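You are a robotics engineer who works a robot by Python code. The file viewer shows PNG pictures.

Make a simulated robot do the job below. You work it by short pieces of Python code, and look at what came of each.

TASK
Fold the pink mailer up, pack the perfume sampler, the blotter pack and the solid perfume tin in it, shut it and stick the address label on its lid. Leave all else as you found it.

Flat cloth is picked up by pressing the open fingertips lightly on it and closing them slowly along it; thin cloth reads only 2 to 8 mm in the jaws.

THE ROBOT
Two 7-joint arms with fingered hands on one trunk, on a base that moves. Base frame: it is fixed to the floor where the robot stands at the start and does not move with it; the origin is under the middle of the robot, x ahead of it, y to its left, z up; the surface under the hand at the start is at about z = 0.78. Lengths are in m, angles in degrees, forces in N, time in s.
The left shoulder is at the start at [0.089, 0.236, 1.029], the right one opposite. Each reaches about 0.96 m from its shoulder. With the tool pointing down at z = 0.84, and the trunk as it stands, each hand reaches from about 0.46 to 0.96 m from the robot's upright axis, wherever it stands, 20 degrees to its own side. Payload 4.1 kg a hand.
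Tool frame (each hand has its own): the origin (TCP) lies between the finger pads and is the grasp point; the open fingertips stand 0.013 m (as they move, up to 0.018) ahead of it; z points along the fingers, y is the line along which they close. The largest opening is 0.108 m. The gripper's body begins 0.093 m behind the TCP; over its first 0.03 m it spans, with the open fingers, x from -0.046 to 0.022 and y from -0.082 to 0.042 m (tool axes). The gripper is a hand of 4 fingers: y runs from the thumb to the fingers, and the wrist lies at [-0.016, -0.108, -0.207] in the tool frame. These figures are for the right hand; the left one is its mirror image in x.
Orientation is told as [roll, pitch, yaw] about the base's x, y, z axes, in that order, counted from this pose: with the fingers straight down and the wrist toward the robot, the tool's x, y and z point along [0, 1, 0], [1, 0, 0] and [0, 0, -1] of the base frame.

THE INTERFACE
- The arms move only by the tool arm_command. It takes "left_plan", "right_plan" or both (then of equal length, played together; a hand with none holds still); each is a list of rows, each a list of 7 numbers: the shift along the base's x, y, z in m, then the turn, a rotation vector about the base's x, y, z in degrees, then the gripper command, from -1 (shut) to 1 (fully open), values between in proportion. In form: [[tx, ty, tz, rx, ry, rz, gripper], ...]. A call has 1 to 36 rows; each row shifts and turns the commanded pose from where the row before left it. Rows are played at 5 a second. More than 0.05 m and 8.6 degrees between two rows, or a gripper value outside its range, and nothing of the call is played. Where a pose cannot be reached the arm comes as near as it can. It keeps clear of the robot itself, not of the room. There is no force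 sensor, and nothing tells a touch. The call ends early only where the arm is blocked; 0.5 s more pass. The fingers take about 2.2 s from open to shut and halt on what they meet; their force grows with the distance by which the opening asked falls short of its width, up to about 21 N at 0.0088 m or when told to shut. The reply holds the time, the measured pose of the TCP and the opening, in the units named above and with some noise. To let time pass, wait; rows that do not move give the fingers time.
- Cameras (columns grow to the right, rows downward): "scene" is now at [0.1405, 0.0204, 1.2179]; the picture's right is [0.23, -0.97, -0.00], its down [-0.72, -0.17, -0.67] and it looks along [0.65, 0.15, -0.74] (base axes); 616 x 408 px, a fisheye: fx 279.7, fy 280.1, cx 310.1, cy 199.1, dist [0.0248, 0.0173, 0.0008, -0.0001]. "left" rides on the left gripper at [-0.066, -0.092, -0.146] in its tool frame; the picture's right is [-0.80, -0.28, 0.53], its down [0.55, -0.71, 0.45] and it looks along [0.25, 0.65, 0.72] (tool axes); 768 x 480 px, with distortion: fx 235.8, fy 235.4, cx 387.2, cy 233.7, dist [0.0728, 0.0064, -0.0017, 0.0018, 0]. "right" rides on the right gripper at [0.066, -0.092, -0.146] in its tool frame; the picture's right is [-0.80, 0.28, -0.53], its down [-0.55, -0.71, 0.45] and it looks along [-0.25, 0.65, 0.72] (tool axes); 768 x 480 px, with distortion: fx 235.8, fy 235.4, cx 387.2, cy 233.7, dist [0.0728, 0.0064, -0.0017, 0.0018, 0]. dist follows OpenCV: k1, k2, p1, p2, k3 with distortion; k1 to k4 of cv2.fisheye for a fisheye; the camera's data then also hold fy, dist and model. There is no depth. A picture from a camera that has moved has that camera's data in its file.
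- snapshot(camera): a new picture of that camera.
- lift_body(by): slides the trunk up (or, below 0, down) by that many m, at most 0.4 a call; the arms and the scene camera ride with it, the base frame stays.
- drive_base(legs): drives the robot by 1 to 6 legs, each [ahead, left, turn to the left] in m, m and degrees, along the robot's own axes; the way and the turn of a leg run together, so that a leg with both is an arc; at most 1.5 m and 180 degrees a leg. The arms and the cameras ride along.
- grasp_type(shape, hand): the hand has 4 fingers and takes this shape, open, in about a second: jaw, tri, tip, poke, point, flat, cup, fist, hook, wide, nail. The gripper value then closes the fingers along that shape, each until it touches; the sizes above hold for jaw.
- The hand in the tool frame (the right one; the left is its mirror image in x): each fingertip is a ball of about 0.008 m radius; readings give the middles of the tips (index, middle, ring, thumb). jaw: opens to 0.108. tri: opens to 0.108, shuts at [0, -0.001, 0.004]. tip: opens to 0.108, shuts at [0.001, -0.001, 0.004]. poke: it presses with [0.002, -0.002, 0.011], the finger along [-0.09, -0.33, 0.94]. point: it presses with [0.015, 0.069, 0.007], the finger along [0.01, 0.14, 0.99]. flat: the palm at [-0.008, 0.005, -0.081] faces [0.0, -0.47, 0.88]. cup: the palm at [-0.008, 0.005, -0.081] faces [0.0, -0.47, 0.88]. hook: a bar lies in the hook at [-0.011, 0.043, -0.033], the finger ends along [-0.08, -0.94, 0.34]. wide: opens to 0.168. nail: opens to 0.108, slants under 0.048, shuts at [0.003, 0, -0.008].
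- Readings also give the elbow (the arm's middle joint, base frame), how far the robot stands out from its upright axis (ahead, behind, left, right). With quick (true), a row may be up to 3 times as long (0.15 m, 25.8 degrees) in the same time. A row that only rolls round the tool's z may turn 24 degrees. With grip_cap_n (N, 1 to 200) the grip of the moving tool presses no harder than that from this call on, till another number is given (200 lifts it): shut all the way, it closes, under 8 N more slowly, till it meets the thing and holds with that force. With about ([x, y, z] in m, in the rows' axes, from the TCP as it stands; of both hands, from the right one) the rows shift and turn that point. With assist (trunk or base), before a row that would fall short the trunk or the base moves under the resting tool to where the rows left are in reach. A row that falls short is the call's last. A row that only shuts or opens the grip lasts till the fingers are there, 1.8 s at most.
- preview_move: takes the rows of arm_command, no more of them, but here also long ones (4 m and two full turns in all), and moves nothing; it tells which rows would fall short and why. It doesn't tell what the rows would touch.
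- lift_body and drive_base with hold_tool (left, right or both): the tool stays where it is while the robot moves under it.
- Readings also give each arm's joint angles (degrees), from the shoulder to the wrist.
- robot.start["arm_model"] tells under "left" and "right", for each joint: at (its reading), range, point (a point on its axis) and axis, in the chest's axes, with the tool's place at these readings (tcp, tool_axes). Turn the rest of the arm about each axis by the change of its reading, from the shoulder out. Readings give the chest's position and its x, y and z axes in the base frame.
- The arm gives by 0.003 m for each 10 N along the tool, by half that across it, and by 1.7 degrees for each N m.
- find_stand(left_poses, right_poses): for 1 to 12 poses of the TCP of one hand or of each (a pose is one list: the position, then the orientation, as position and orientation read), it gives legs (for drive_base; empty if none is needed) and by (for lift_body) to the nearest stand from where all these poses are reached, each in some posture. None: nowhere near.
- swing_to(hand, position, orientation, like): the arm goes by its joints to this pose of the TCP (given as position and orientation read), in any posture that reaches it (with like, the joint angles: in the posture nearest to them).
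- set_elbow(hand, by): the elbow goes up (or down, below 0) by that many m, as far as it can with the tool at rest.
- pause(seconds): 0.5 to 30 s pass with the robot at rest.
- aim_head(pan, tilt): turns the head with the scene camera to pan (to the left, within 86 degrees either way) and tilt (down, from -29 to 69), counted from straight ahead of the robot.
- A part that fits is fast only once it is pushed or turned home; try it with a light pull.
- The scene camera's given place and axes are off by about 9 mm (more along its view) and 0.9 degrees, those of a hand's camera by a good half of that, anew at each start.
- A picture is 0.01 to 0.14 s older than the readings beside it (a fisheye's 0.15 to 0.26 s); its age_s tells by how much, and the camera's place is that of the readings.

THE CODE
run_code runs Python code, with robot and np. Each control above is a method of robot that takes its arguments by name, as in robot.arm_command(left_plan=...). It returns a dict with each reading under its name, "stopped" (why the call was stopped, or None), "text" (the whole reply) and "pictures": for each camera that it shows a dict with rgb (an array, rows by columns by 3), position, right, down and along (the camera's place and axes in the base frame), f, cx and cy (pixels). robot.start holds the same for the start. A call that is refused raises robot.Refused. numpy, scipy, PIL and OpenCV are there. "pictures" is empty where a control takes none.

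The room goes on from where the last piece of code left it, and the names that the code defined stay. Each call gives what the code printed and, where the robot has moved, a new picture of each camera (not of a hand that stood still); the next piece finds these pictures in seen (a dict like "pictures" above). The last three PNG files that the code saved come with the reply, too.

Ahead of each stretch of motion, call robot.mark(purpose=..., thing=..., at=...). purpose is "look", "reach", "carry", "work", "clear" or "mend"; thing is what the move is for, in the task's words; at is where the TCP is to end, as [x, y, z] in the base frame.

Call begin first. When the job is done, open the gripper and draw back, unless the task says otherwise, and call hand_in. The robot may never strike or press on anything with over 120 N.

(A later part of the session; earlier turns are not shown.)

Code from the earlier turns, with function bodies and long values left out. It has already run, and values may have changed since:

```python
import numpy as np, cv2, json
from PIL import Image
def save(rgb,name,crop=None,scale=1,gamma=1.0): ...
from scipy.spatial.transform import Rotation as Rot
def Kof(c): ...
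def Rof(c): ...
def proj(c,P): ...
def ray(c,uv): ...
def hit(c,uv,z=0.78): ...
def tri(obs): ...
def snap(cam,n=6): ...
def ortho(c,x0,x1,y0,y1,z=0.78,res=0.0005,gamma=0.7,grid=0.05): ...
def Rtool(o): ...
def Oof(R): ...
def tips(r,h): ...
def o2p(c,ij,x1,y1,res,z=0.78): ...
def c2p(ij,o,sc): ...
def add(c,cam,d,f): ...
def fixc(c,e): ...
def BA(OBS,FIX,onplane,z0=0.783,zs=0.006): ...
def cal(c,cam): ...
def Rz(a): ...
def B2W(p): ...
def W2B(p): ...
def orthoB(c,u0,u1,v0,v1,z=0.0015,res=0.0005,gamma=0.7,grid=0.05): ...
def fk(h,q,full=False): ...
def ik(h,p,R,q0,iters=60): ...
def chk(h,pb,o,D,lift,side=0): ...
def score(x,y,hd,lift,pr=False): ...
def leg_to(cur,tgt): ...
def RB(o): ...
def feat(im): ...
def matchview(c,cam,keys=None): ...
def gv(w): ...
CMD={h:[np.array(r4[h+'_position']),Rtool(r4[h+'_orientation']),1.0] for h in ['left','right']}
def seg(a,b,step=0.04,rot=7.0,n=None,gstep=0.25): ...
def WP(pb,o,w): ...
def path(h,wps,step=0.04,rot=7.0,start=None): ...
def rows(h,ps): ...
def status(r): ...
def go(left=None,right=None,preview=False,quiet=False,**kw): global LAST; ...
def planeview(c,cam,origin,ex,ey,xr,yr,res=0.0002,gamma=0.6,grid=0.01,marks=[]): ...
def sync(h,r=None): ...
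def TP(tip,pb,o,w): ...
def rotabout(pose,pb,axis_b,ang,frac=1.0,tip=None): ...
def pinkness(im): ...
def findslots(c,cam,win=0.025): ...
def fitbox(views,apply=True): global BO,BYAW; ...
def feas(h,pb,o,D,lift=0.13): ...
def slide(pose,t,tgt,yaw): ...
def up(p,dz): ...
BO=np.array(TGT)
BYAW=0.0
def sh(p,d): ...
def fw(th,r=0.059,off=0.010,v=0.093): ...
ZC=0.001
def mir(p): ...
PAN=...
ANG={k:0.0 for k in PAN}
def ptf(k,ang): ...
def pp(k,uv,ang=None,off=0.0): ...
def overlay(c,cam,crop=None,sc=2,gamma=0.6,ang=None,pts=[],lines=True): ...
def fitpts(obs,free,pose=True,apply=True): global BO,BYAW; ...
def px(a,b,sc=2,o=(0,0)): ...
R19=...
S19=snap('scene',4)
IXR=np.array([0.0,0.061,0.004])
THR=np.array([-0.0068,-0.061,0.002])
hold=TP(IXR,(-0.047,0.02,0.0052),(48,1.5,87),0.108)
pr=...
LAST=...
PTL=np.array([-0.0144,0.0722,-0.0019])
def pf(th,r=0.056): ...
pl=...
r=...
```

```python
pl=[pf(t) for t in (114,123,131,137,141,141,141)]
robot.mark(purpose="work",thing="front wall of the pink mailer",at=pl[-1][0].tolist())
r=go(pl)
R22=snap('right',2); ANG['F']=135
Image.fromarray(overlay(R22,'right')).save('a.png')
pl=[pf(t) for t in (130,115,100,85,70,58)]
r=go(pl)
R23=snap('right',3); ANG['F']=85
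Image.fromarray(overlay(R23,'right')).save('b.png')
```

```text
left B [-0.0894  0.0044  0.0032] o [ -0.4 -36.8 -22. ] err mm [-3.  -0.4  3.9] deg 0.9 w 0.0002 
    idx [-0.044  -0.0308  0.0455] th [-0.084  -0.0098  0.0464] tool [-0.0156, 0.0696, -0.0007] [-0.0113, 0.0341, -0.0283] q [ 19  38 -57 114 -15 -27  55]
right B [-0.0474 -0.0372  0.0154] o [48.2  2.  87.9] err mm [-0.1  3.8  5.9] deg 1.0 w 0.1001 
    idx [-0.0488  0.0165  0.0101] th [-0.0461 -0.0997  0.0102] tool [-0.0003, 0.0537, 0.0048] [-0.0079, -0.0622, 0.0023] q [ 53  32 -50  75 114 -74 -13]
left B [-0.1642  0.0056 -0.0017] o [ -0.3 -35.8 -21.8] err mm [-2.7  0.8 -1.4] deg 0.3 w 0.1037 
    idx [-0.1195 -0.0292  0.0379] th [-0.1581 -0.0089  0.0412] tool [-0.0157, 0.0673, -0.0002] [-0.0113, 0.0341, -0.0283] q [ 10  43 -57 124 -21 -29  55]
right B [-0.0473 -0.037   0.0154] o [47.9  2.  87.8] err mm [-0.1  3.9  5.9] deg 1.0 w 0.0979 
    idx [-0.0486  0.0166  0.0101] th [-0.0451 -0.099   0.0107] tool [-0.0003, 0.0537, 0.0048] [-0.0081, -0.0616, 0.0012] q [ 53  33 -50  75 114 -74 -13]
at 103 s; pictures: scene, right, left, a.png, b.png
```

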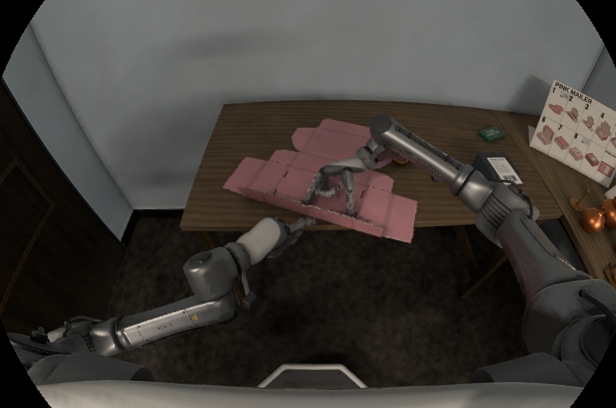

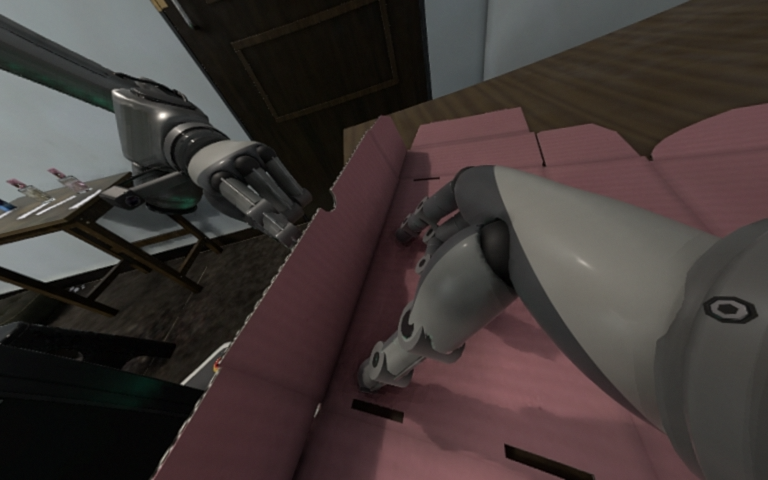

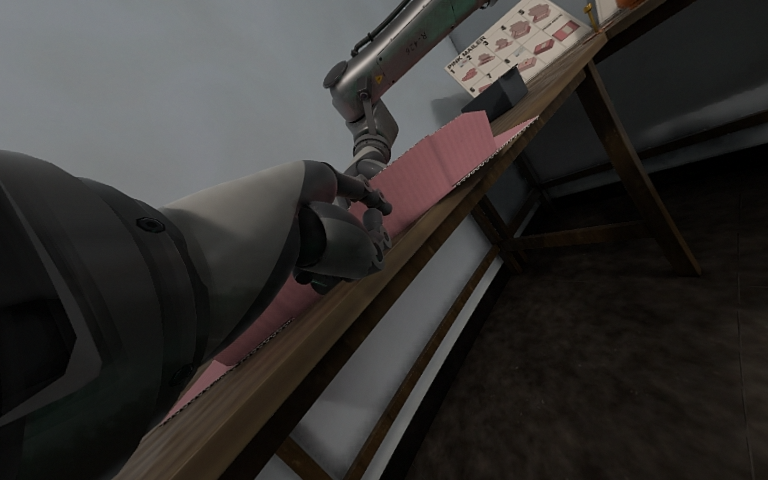

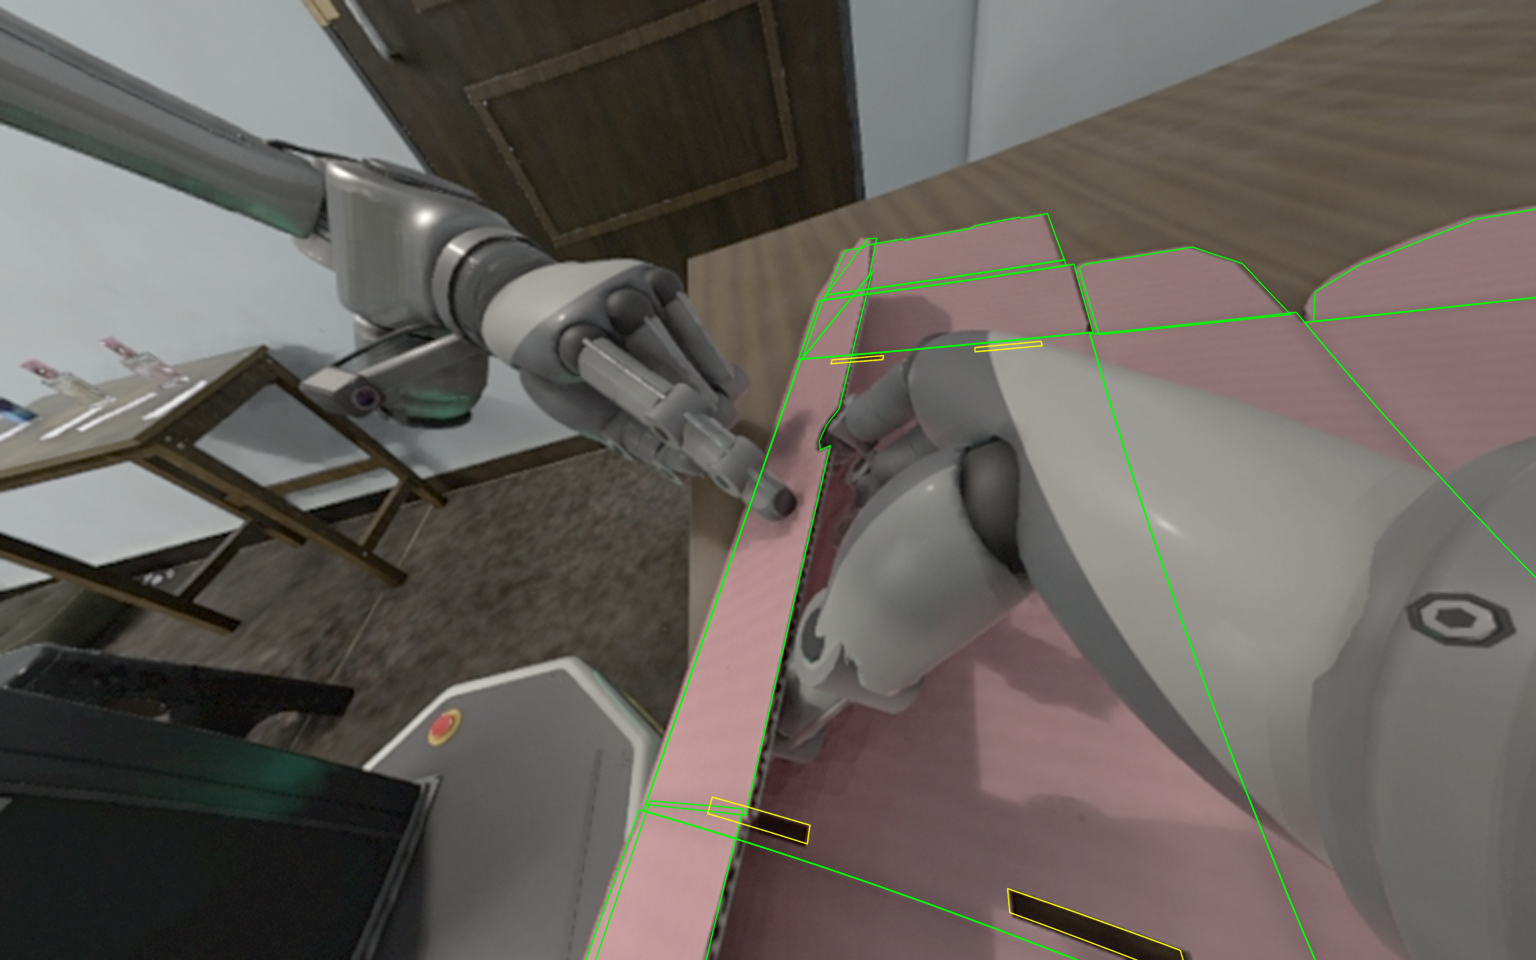

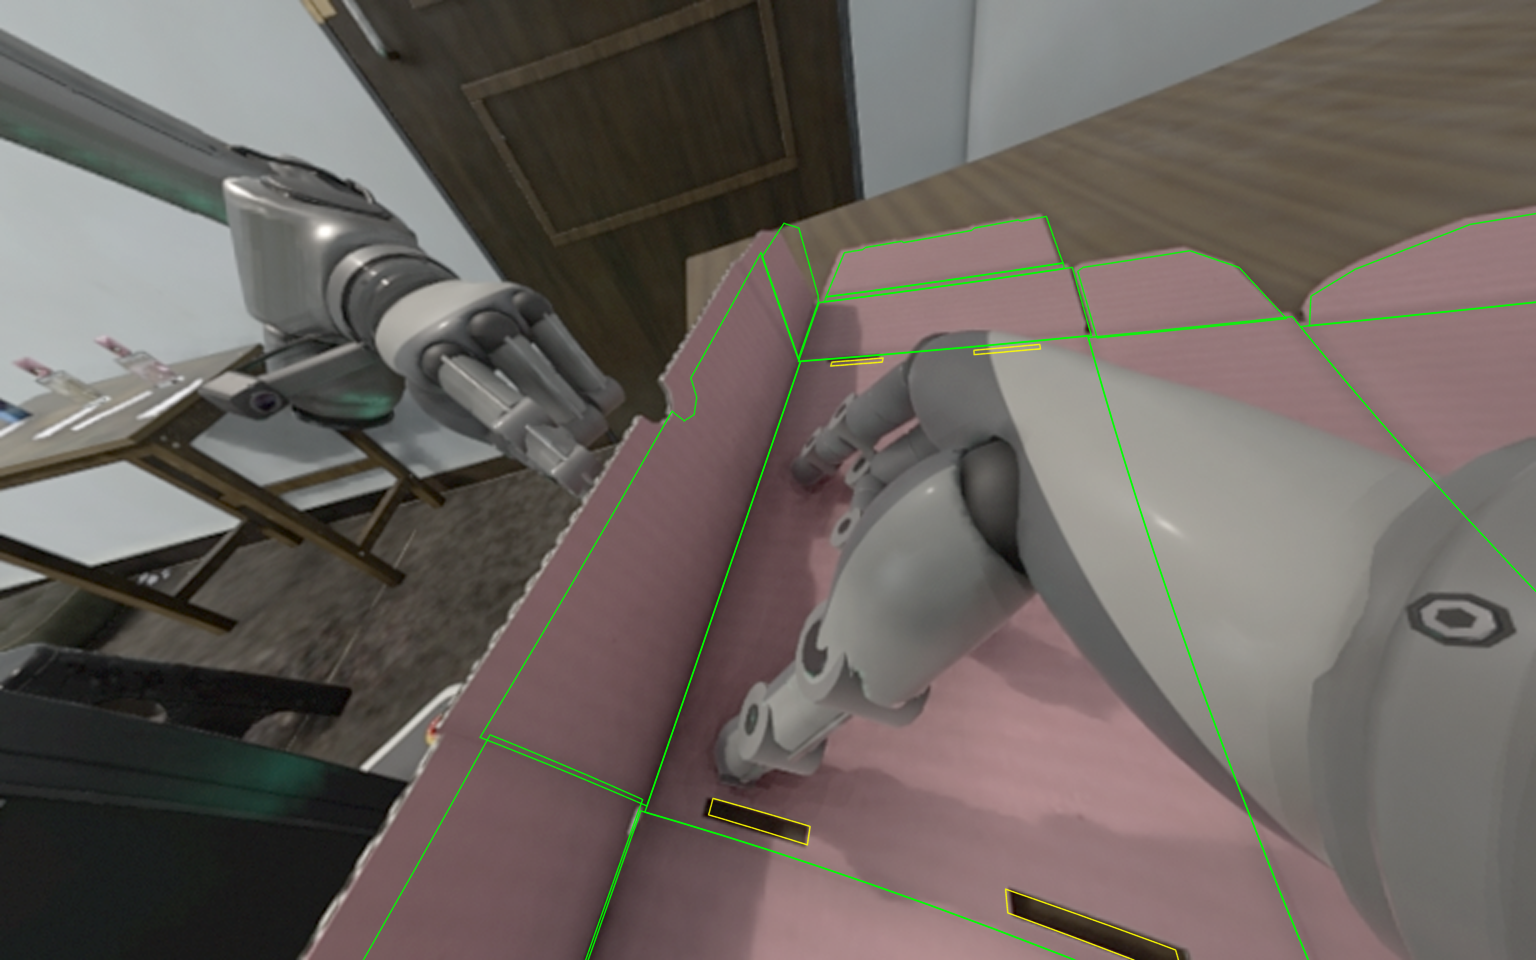

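```python
fitpts([(R23,'right','F',(-.1475,-.01),px(638,418)),(R23,'right','F',(-.1475,.01),px(662,378)),(R23,'right','F',(-.1475,-.118),px(440,735)),(R23,'right','base',(-.04,-.114),px(757,822)),(R23,'right','iL',(.071,.2675),px(1043,214)),(R23,'right','base',(.078,.119),px(1087,332))],['F'])
h2=sh(CMD['right'],(0.037,0,0))
pr=path('right',[up(CMD['right'],0.012)+[dict(n=1)],up(h2,0.012)+[dict(n=2)],h2+[dict(n=2)]])
pl=[CMD['left']]*4+[pf(t) for t in (70,84,98,112,124,135,144,151,154,154,154)]
robot.mark(purpose="work",thing="front wall of the pink mailer",at=pl[-1][0].tolist())
r=go(pl,pr)
R24=snap('right',2); ANG['F']=148
Image.fromarray(overlay(R24,'right')).save('a.png')
pl=[pf(t) for t in (142,126,110,95,80,66)]
r=go(pl)
R25=snap('right',3); ANG['F']=87
Image.fromarray(overlay(R25,'right')).save('b.png')
```

```text
shift mm [-0.8  0.3] turn 0.4 {'F': np.float64(74.0)} res [ 1.7  0.  -0.3  3.7  0.  -0.8 -0.1 -0.5 -0.7  1.2  0.1  1.8]
left B [-0.0802  0.0068 -0.0064] o [ -0.2 -37.2 -22. ] err mm [-2.3  2.   3.9] deg 1.2 w 0.0001 
    idx [-0.0329 -0.0282  0.0392] th [-0.0751 -0.0074  0.0368] tool [-0.0147, 0.0729, -0.0019] [-0.0113, 0.0341, -0.0283] q [ 18  36 -56 112 -16 -25  54]
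right B [-0.0078 -0.0387  0.0151] o [47.8  2.6 88. ] err mm [1.9 1.9 5.6] deg 1.7 w 0.097 
    idx [-0.0076  0.0228  0.0106] th [-0.0055 -0.1007  0.0111] tool [0.0001, 0.0616, 0.0026] [-0.0081, -0.0616, 0.0012] q [ 57  29 -48  63 114 -80 -19]
left B [-0.1579  0.0032  0.0044] o [ -0.4 -35.7 -21.6] err mm [-2.7 -1.6 -0.1] deg 0.5 w 0.1035 
    idx [-0.1134 -0.0302  0.0438] th [-0.1517 -0.0112  0.0473] tool [-0.0146, 0.0666, -0.0006] [-0.0113, 0.0341, -0.0283] q [ 11  42 -57 124 -21 -30  55]
right B [-0.0078 -0.0388  0.0151] o [47.9  2.8 87.9] err mm [1.9 1.9 5.6] deg 1.8 w 0.097 
    idx [-0.0075  0.0227  0.0104] th [-0.0063 -0.1007  0.0126] tool [0.0001, 0.0616, 0.0026] [-0.0066, -0.0616, 0.0009] q [ 57  29 -49  63 115 -79 -19]
at 110 s; pictures: scene, right, left, a.png, b.png
```

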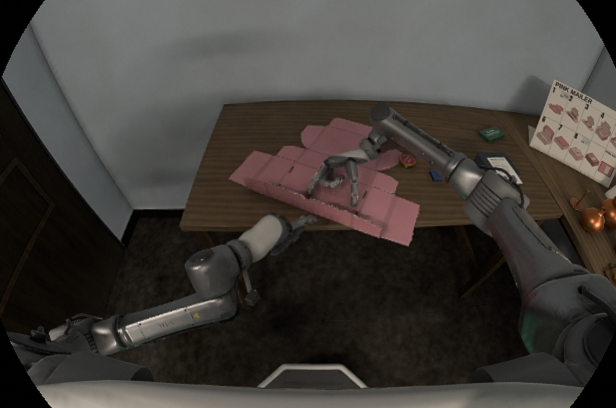

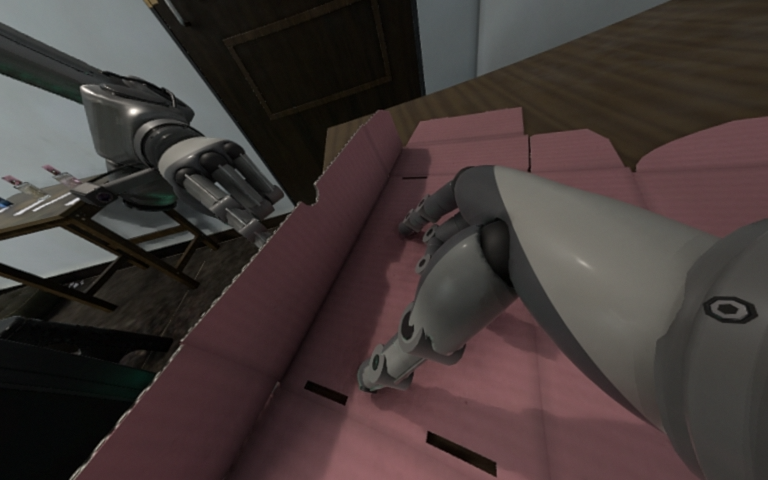

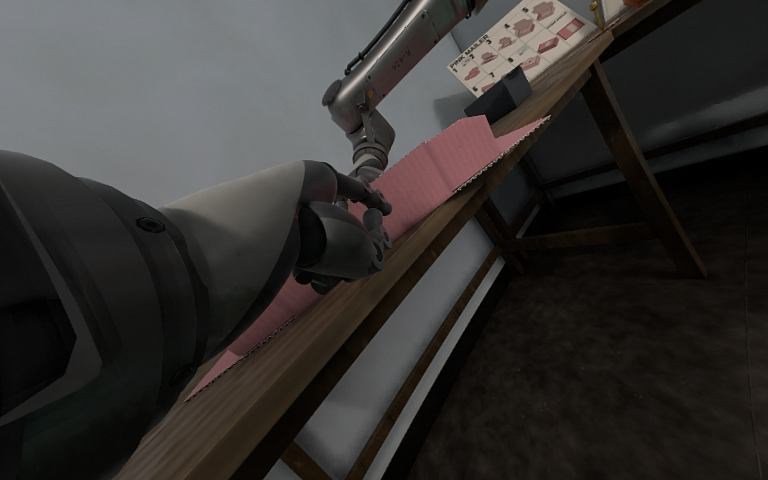

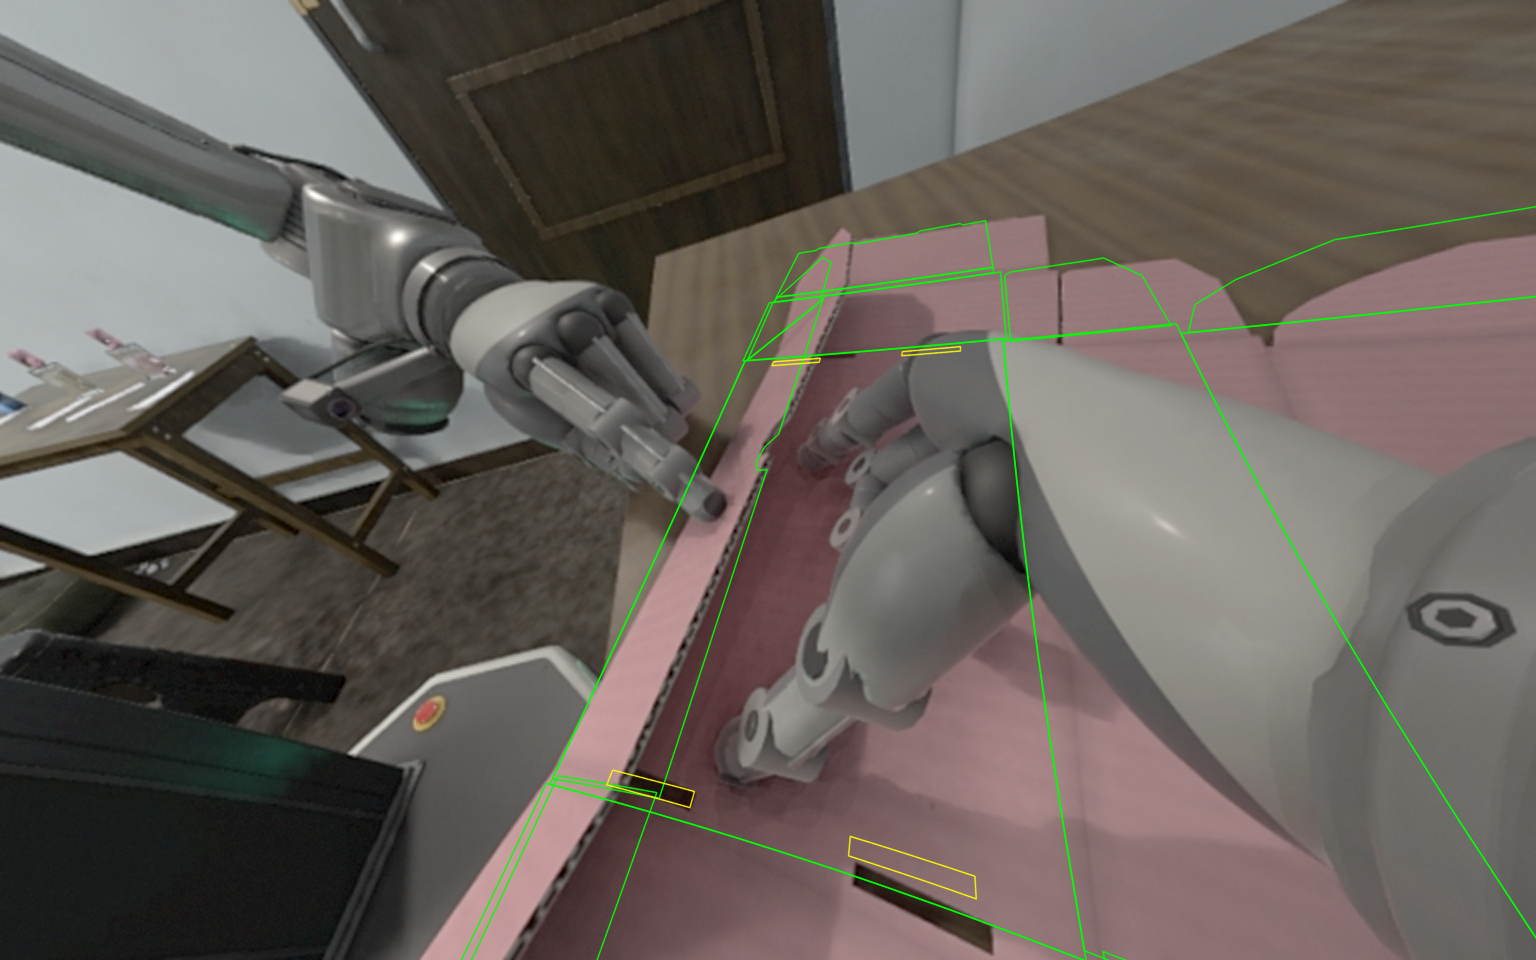

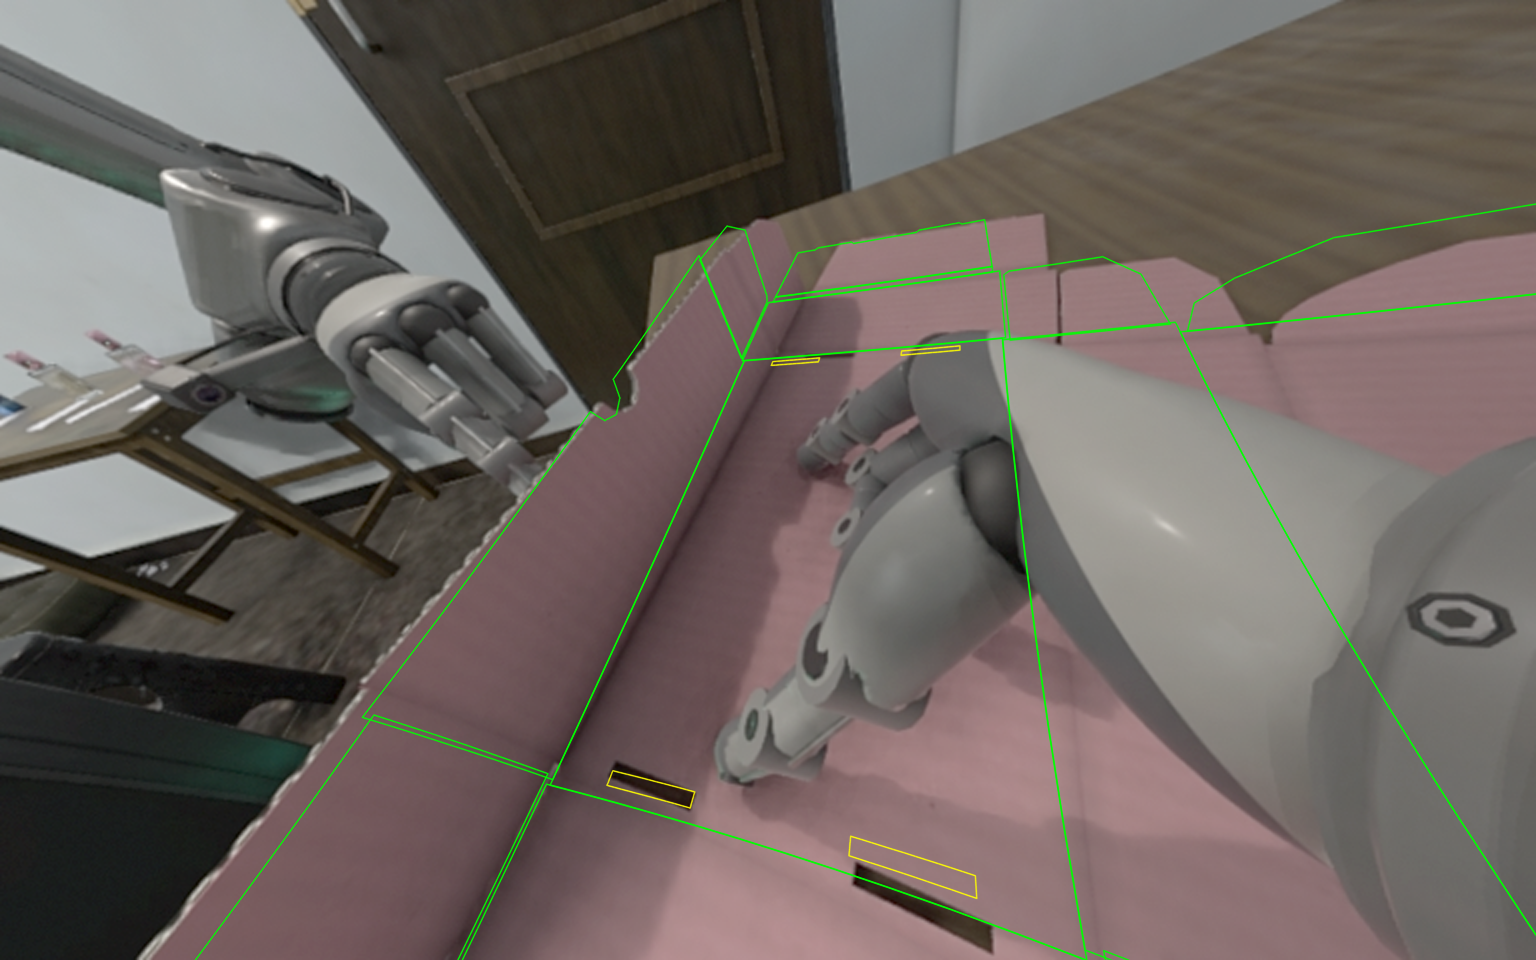

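```python
fitpts([(R25,'right','F',(-.1475,-.01),px(599,404)),(R25,'right','F',(-.1475,.01),px(630,367)),(R25,'right','F',(-.1475,-.118),px(363,687)),(R25,'right','base',(-.04,-.114),px(653,785)),(R25,'right','base',(.04,-.114),px(918,907)),(R25,'right','iL',(.071,.2675),px(1044,214)),(R25,'right','base',(.078,.119),px(1059,342))],['F'])
Fr=ANG['F']; ANG['F']=140
fitpts([(R24,'right','F',(-.1475,-.01),px(770,456)),(R24,'right','eFL',(-.130,.1895),px(845,230))],['F'],pose=False,apply=False)
ANG['F']=Fr; print(BO,BYAW)
Image.fromarray(overlay(R25,'right')).save('a.png')
```

```text
shift mm [10.4 -7.8] turn -5.4 {'F': np.float64(79.0)} res [ 1.6  0.4 -1.2  3.1  0.   0.7  1.5  0.6 -1.1 -1.8  1.1  0.3  0.3  1.8]
shift mm [-0. -0.] turn 0.0 {'F': np.float64(136.5)} res [-2.3 -2.3  5.6  4.1]
[0.4337 0.4597 0.78  ] -26.82813886964533
at 110 s; pictures: a.png
```

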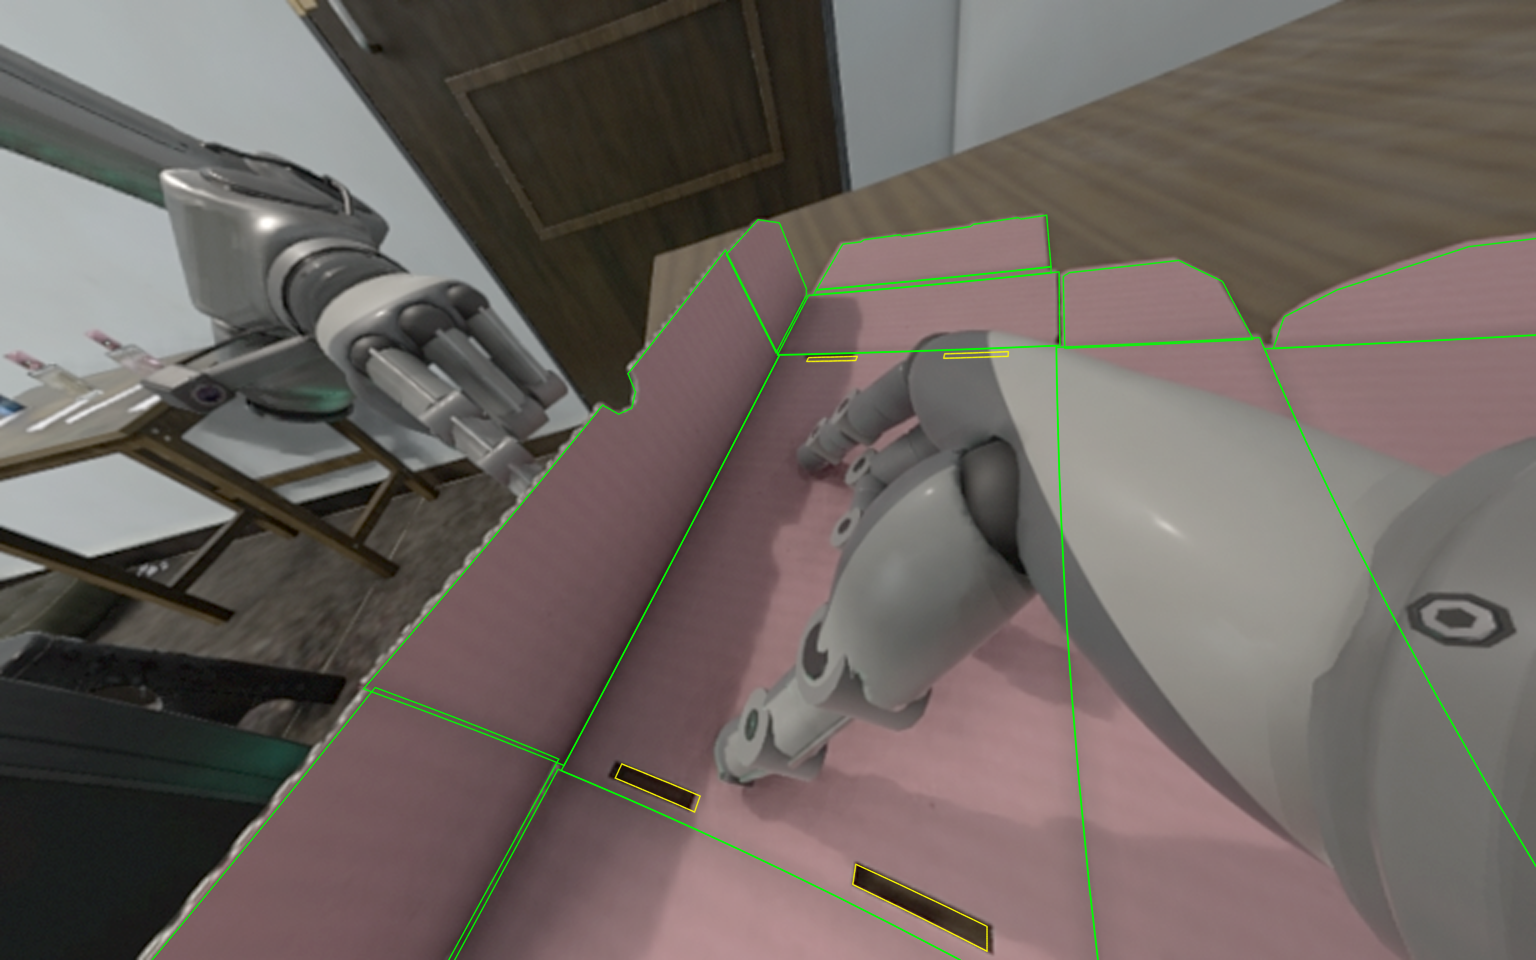

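```python
status(r)
def pf(th,r=0.056): return TP(PTL,fw(th,r,0.009,-0.08),(0,-36,-20),0.108)
pl=path('left',[pf(66)+[dict(n=2)]])+[pf(t) for t in (80,96,112,126,138,147,153,155,155)]
robot.mark(purpose="work",thing="front wall of the pink mailer",at=pl[-1][0].tolist())
r=go(pl,quiet=True)
R24=snap('right',2); ANG['F']=148
Image.fromarray(overlay(R24,'right')).save('a.png')
pl=[pf(t) for t in (142,126,110,95,80,68)]
r=go(pl)
R25=snap('right',3); ANG['F']=87
Image.fromarray(overlay(R25,'right')).save('b.png')
```

```text
left B [-0.1703 -0.0094  0.0044] o [ -0.4 -35.7 -16.3] err mm [-2.5 -1.9 -0.1] deg 0.5 w 0.1035 
    idx [-0.1229 -0.0384  0.0438] th [-0.1628 -0.0232  0.0473] tool [-0.0146, 0.0666, -0.0006] [-0.0113, 0.0341, -0.0283] q [ 11  42 -57 124 -21 -30  55]
right B [-0.0169 -0.0371  0.0151] o [47.9  2.8 93.2] err mm [1.7 2.  5.6] deg 1.8 w 0.097 
    idx [-0.0224  0.0241  0.0104] th [-0.0097 -0.0986  0.0126] tool [0.0001, 0.0616, 0.0026] [-0.0066, -0.0616, 0.0009] q [ 57  29 -49  63 115 -79 -19]
left B [-0.1567 -0.0469  0.0041] o [ -0.3 -35.6 -19.7] err mm [-1.9  0.  -1.5] deg 0.5 w 0.0 
    idx [-0.111  -0.0794  0.0436] th [-0.1499 -0.0611  0.047 ] tool [-0.0153, 0.0669, -0.0006] [-0.0113, 0.0341, -0.0283] q [ 14  39 -61 123 -19 -32  53]
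right B [-0.0171 -0.0367  0.0153] o [47.9  2.7 93.1] err mm [1.5 2.5 5.8] deg 1.6 w 0.0967 
    idx [-0.0225  0.0246  0.0107] th [-0.0102 -0.0967  0.012 ] tool [0.0001, 0.0616, 0.0026] [-0.007, -0.0601, 0.0014] q [ 57  30 -49  63 115 -79 -19]
at 116 s; pictures: scene, left, a.png, b.png
```

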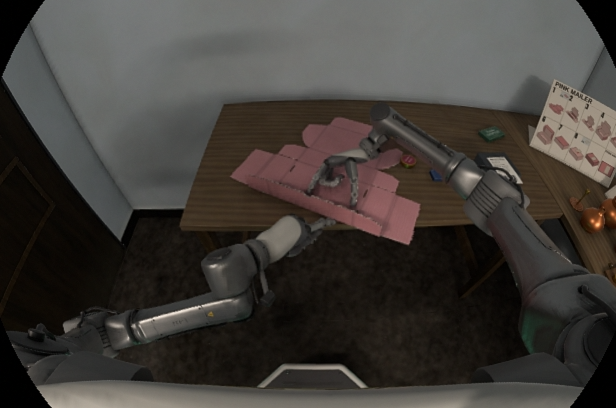

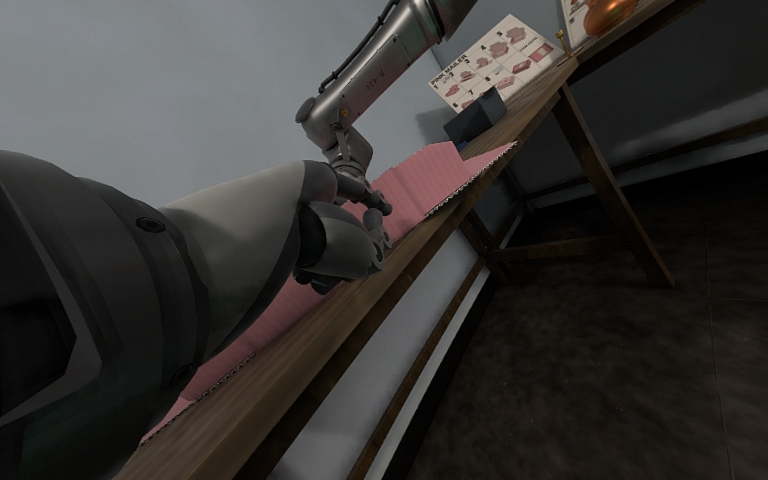

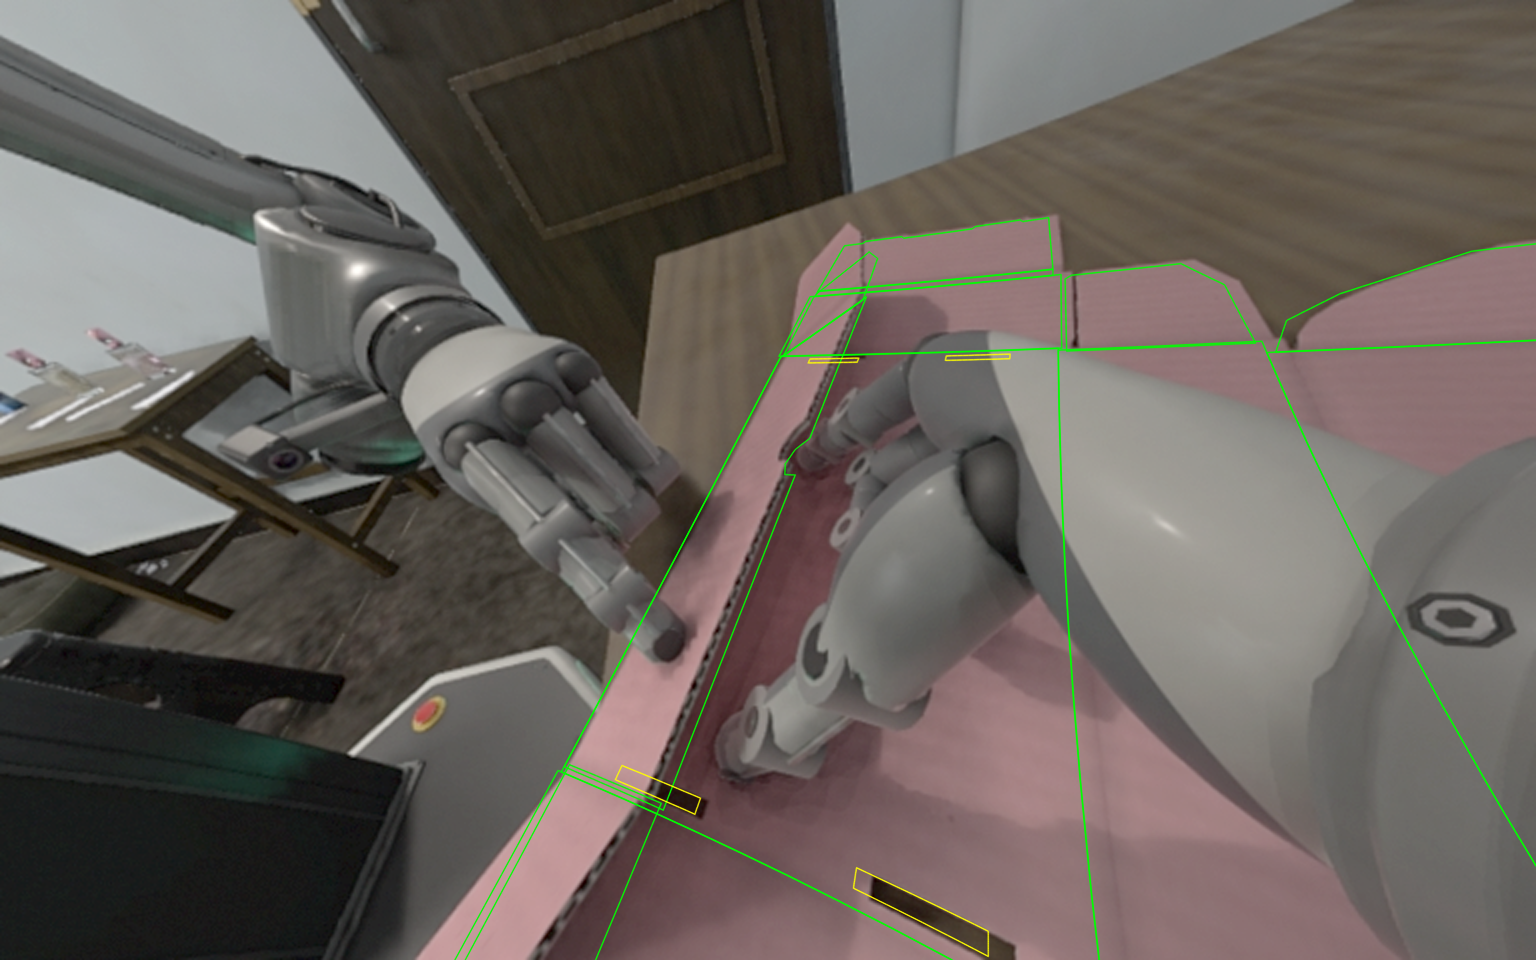

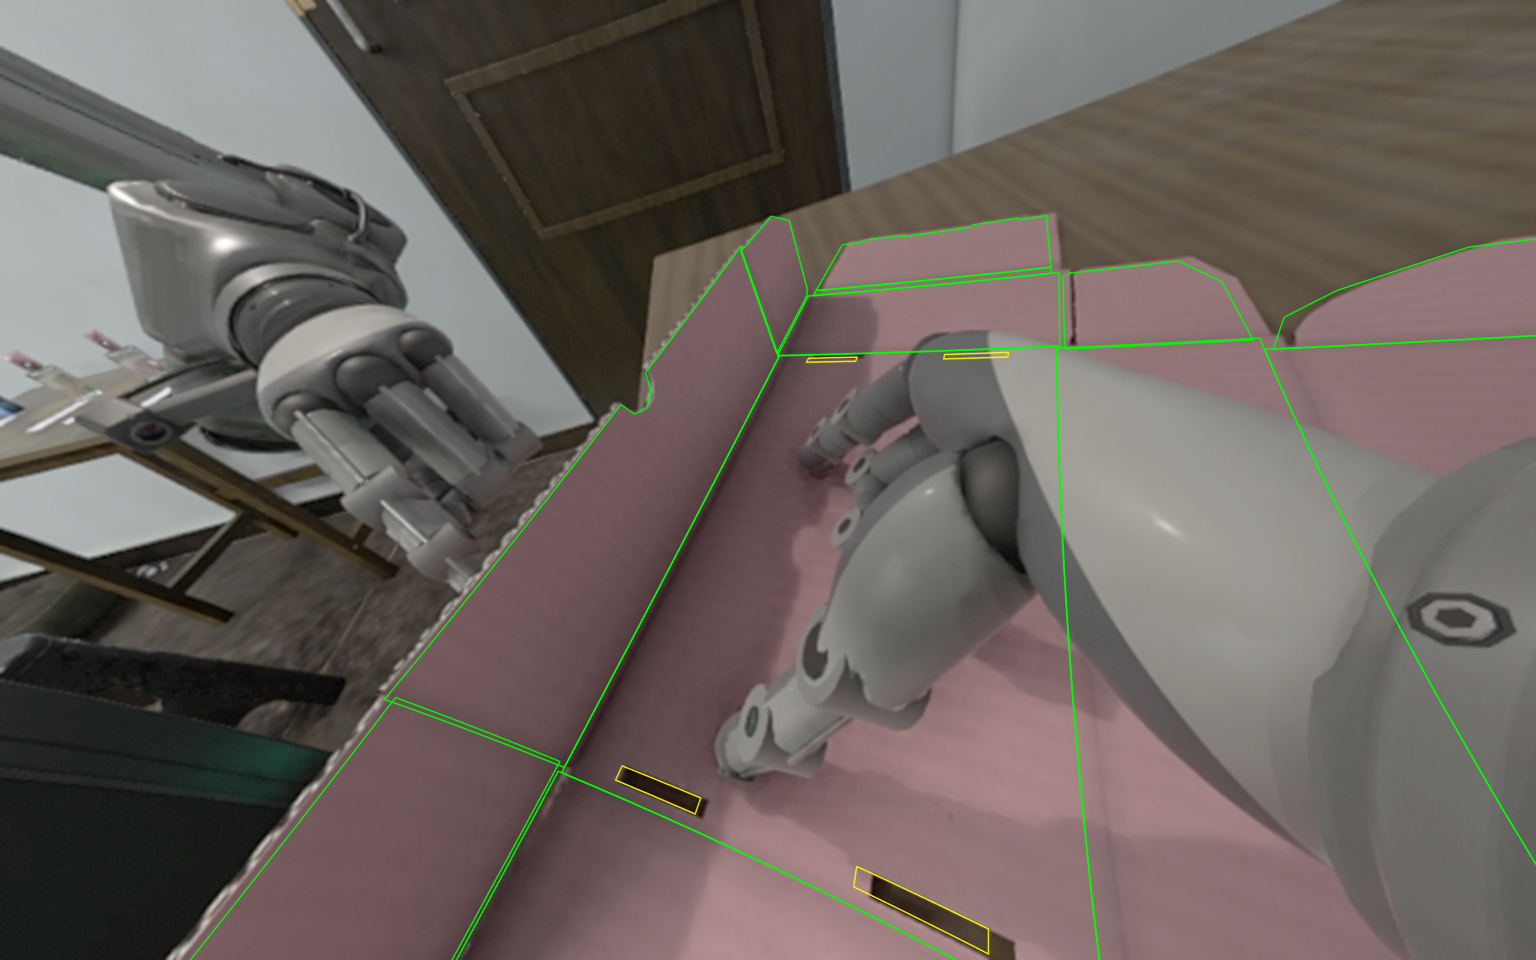

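```python
fitpts([(R25,'right','F',(-.1475,-.01),px(617,404)),(R25,'right','F',(-.1475,.01),px(645,370)),(R25,'right','F',(-.1475,-.118),px(383,696)),(R25,'right','base',(-.04,-.114),px(662,793)),(R25,'right','base',(.04,-.114),px(941,921)),(R25,'right','iL',(.071,.2675),px(1055,213)),(R25,'right','base',(.078,.119),px(1073,343))],['F'])
def finger(mcp,pip,dip,tip,nm): return [(nm+'1',mcp,pip,10),(nm+'2',pip,dip,8.7),(nm+'3',dip,tip,7.8)]
def handcaps(shape,w=0.108):
    w=w*1000; C=[]
    M=[(12,37,-84),(-10,36,-84),(-31,31,-86)]
    curl=finger(M[1],(-10,35,-32),(-10,4,-30),(-10,-5,-51),'m')+finger(M[2],(-29,28,-40),(-28,0,-39),(-27.5,-8,-60),'r')
    def straight(m,t,nm):
        m=np.array(m,float);t=np.array(t,float); return finger(m,m+(t-m)*.545+[0,2,0],m+(t-m)*.84+[0,2,0],t,nm)
    def thumb(mc,ip,t): return [('t0',(-2,-36,-95),mc,16),('t1',mc,ip,11.5),('t2',ip,t,9.5)]
    y=w/2+7.5
    if shape=='point':
        C+=straight(M[0],(14.6,69,-1),'i')+curl+thumb((0,-20,-52),(6,10,-30),(11,35,-28))
    elif shape=='jaw':
        C+=straight(M[0],(9,y,4),'i')+straight(M[1],(-10,y,4),'m')+straight(M[2],(-28,y,0),'r')
        C+=thumb((-3,-36-w*.2,-50),(-3-w*.03,-22-w*.37,-16),(1-w*.075,-y,2.5))
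    elif shape=='nail':
        if w>=60:
            C+=finger(M[0],(6,44+(w-60)*.2,-36),(2,45+(w-60)*.3,-10),(0,y,4),'i')+curl+thumb((-3,-36-w*.2,-50),(-3-w*.03,-22-w*.37,-16),(1-w*.075,-y,2.5))
        else:
            C+=finger(M[0],(6,38+w*.35,-36),(2,y+15,-14),(0,y,-7.5),'i')+curl+thumb((-3,-42-w*.2,-52),(-2,-y-27,-20),(-1,-y,-9))
    for x in (8,-12,-32): C.append(('palm',(x,25,-93),(x*.6-6,-45,-132),17))
    C+=[('flange',(-16,-62,-147),(-16,-75,-164),38),('wrist',(-16,-108,-207),(-16,-108,-207),55),('cam',(66,-94,-148),(72,-108,-165),17),('cam',(60,-100,-160),(10,-80,-168),9)]
    return C
def spheres(h,pose,shape):
    w=(pose[2]+1)/2*0.108; P=[];Rr=[];N=[]
    for nm,a,b,r in handcaps(shape,w):
        a=np.array(a,float);b=np.array(b,float); n=int(np.linalg.norm(b-a)/5)+1
        for t in np.linspace(0,1,n+1): P.append(a+(b-a)*t);Rr.append(r);N.append(nm)
    P=np.array(P)/1000
    if h=='left': P[:,0]*=-1
    return pose[0]+P@pose[1].T,np.array(Rr)/1000,np.array(N)
def polydist(q,poly):
    a=np.array(poly); b=np.roll(a,-1,0); d=b-a
    t=np.clip(((q[:,None]-a)*d).sum(2)/(d*d).sum(1),0,1); ds=np.linalg.norm(q[:,None]-(a+t[...,None]*d),axis=2).min(1)
    cr=((a[:,1]>q[:,1:2])!=(b[:,1]>q[:,1:2]))&(q[:,:1]<a[:,0]+(q[:,1:2]-a[:,1])*d[:,0]/(d[:,1]+1e-12))
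    return np.where(cr.sum(1)%2==1,0,ds)
def clear(h,pose,shape,ang=None,lim=0.008,other=None,tilt=None):
    Pw,Rr,N=spheres(h,pose,shape); Pb=W2B(Pw); out={}
    if tilt: Pb=(Pb-tilt[0])@Rot.from_euler('y',tilt[1],degrees=True).as_matrix()+tilt[0]
    def rec(k,d):
        for nm in set(N[d<lim]): out[k+':'+nm]=round(float(d[N==nm].min())*1000)
    for k in PAN:
        R,t=ptf(k,ang or ANG); q=(Pb-t)@R
        rec(k,np.hypot(polydist(q[:,:2],PAN[k][3]),q[:,2]-ZC)-Rr-0.0008)
    dz=Pw[:,2]-0.78; dx=np.maximum(0.321-Pw[:,0],0); rec('TABLE',np.where(dx>0,np.hypot(dx,np.maximum(dz,0)),dz)-Rr)
    if other:
        P2,R2,N2=spheres(*other); D=np.linalg.norm(Pw[:,None]-P2,axis=2)-Rr[:,None]-R2; 
        if D.min()<0.03: i,j=np.unravel_index(D.argmin(),D.shape); out['HAND:'+N[i]+'-'+N2[j]]=round(D.min()*1000)
    return dict(sorted(out.items(),key=lambda kv:kv[1]))
def drawhand(im,c,cam,h,pose,shape,sc=2,o=(0,0)):
    cc=cal(c,cam); Pw,Rr,N=spheres(h,pose,shape); uv=(proj(cc,Pw)-o+.5)*sc-.5; r2=np.linalg.norm((proj(cc,Pw+cc['right']*Rr[:,None])-o+.5)*sc-.5-uv,axis=1)
    for a,b in list(zip(uv,r2))[::2]:
        if np.abs(a).max()<3000 and b<300: cv2.circle(im,tuple(a.astype(int)),int(b),(0,255,255),1)
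    return im
def meas(h,r=None): r=r or LAST; return [np.array(r[h+'_position']),Rtool(r[h+'_orientation']),CMD[h][2]]
S25=snap('scene',4); L25=snap('left',3)
im=overlay(S25,'scene',(190,90,450,320),5,lines=False); drawhand(im,S25,'scene','left',meas('left'),'point',5,(190,90)); drawhand(im,S25,'scene','right',meas('right'),'nail',5,(190,90)); Image.fromarray(im).save('a.png')
im=overlay(R25,'right',lines=False); drawhand(im,R25,'right','left',meas('left'),'point'); Image.fromarray(im).save('b.png')
print(BO,BYAW,clear('left',meas('left'),'point'),clear('right',meas('right'),'nail'))
```

```text
shift mm [ 4.5 -2.6] turn -0.2 {'F': np.float64(81.9)} res [ 0.9  0.7 -0.6  1.6 -0.3  0.9  3.2  0.3 -1.8 -1.3  1.   0.4  0.1  1.7]
[0.4381 0.4571 0.78  ] -27.05516986834741 {} {'base:i3': 0, 'base:t2': 0, 'TABLE:i3': 2, 'TABLE:t2': 2, 'base:r1': 7}
at 118 s; pictures: a.png, b.png
```

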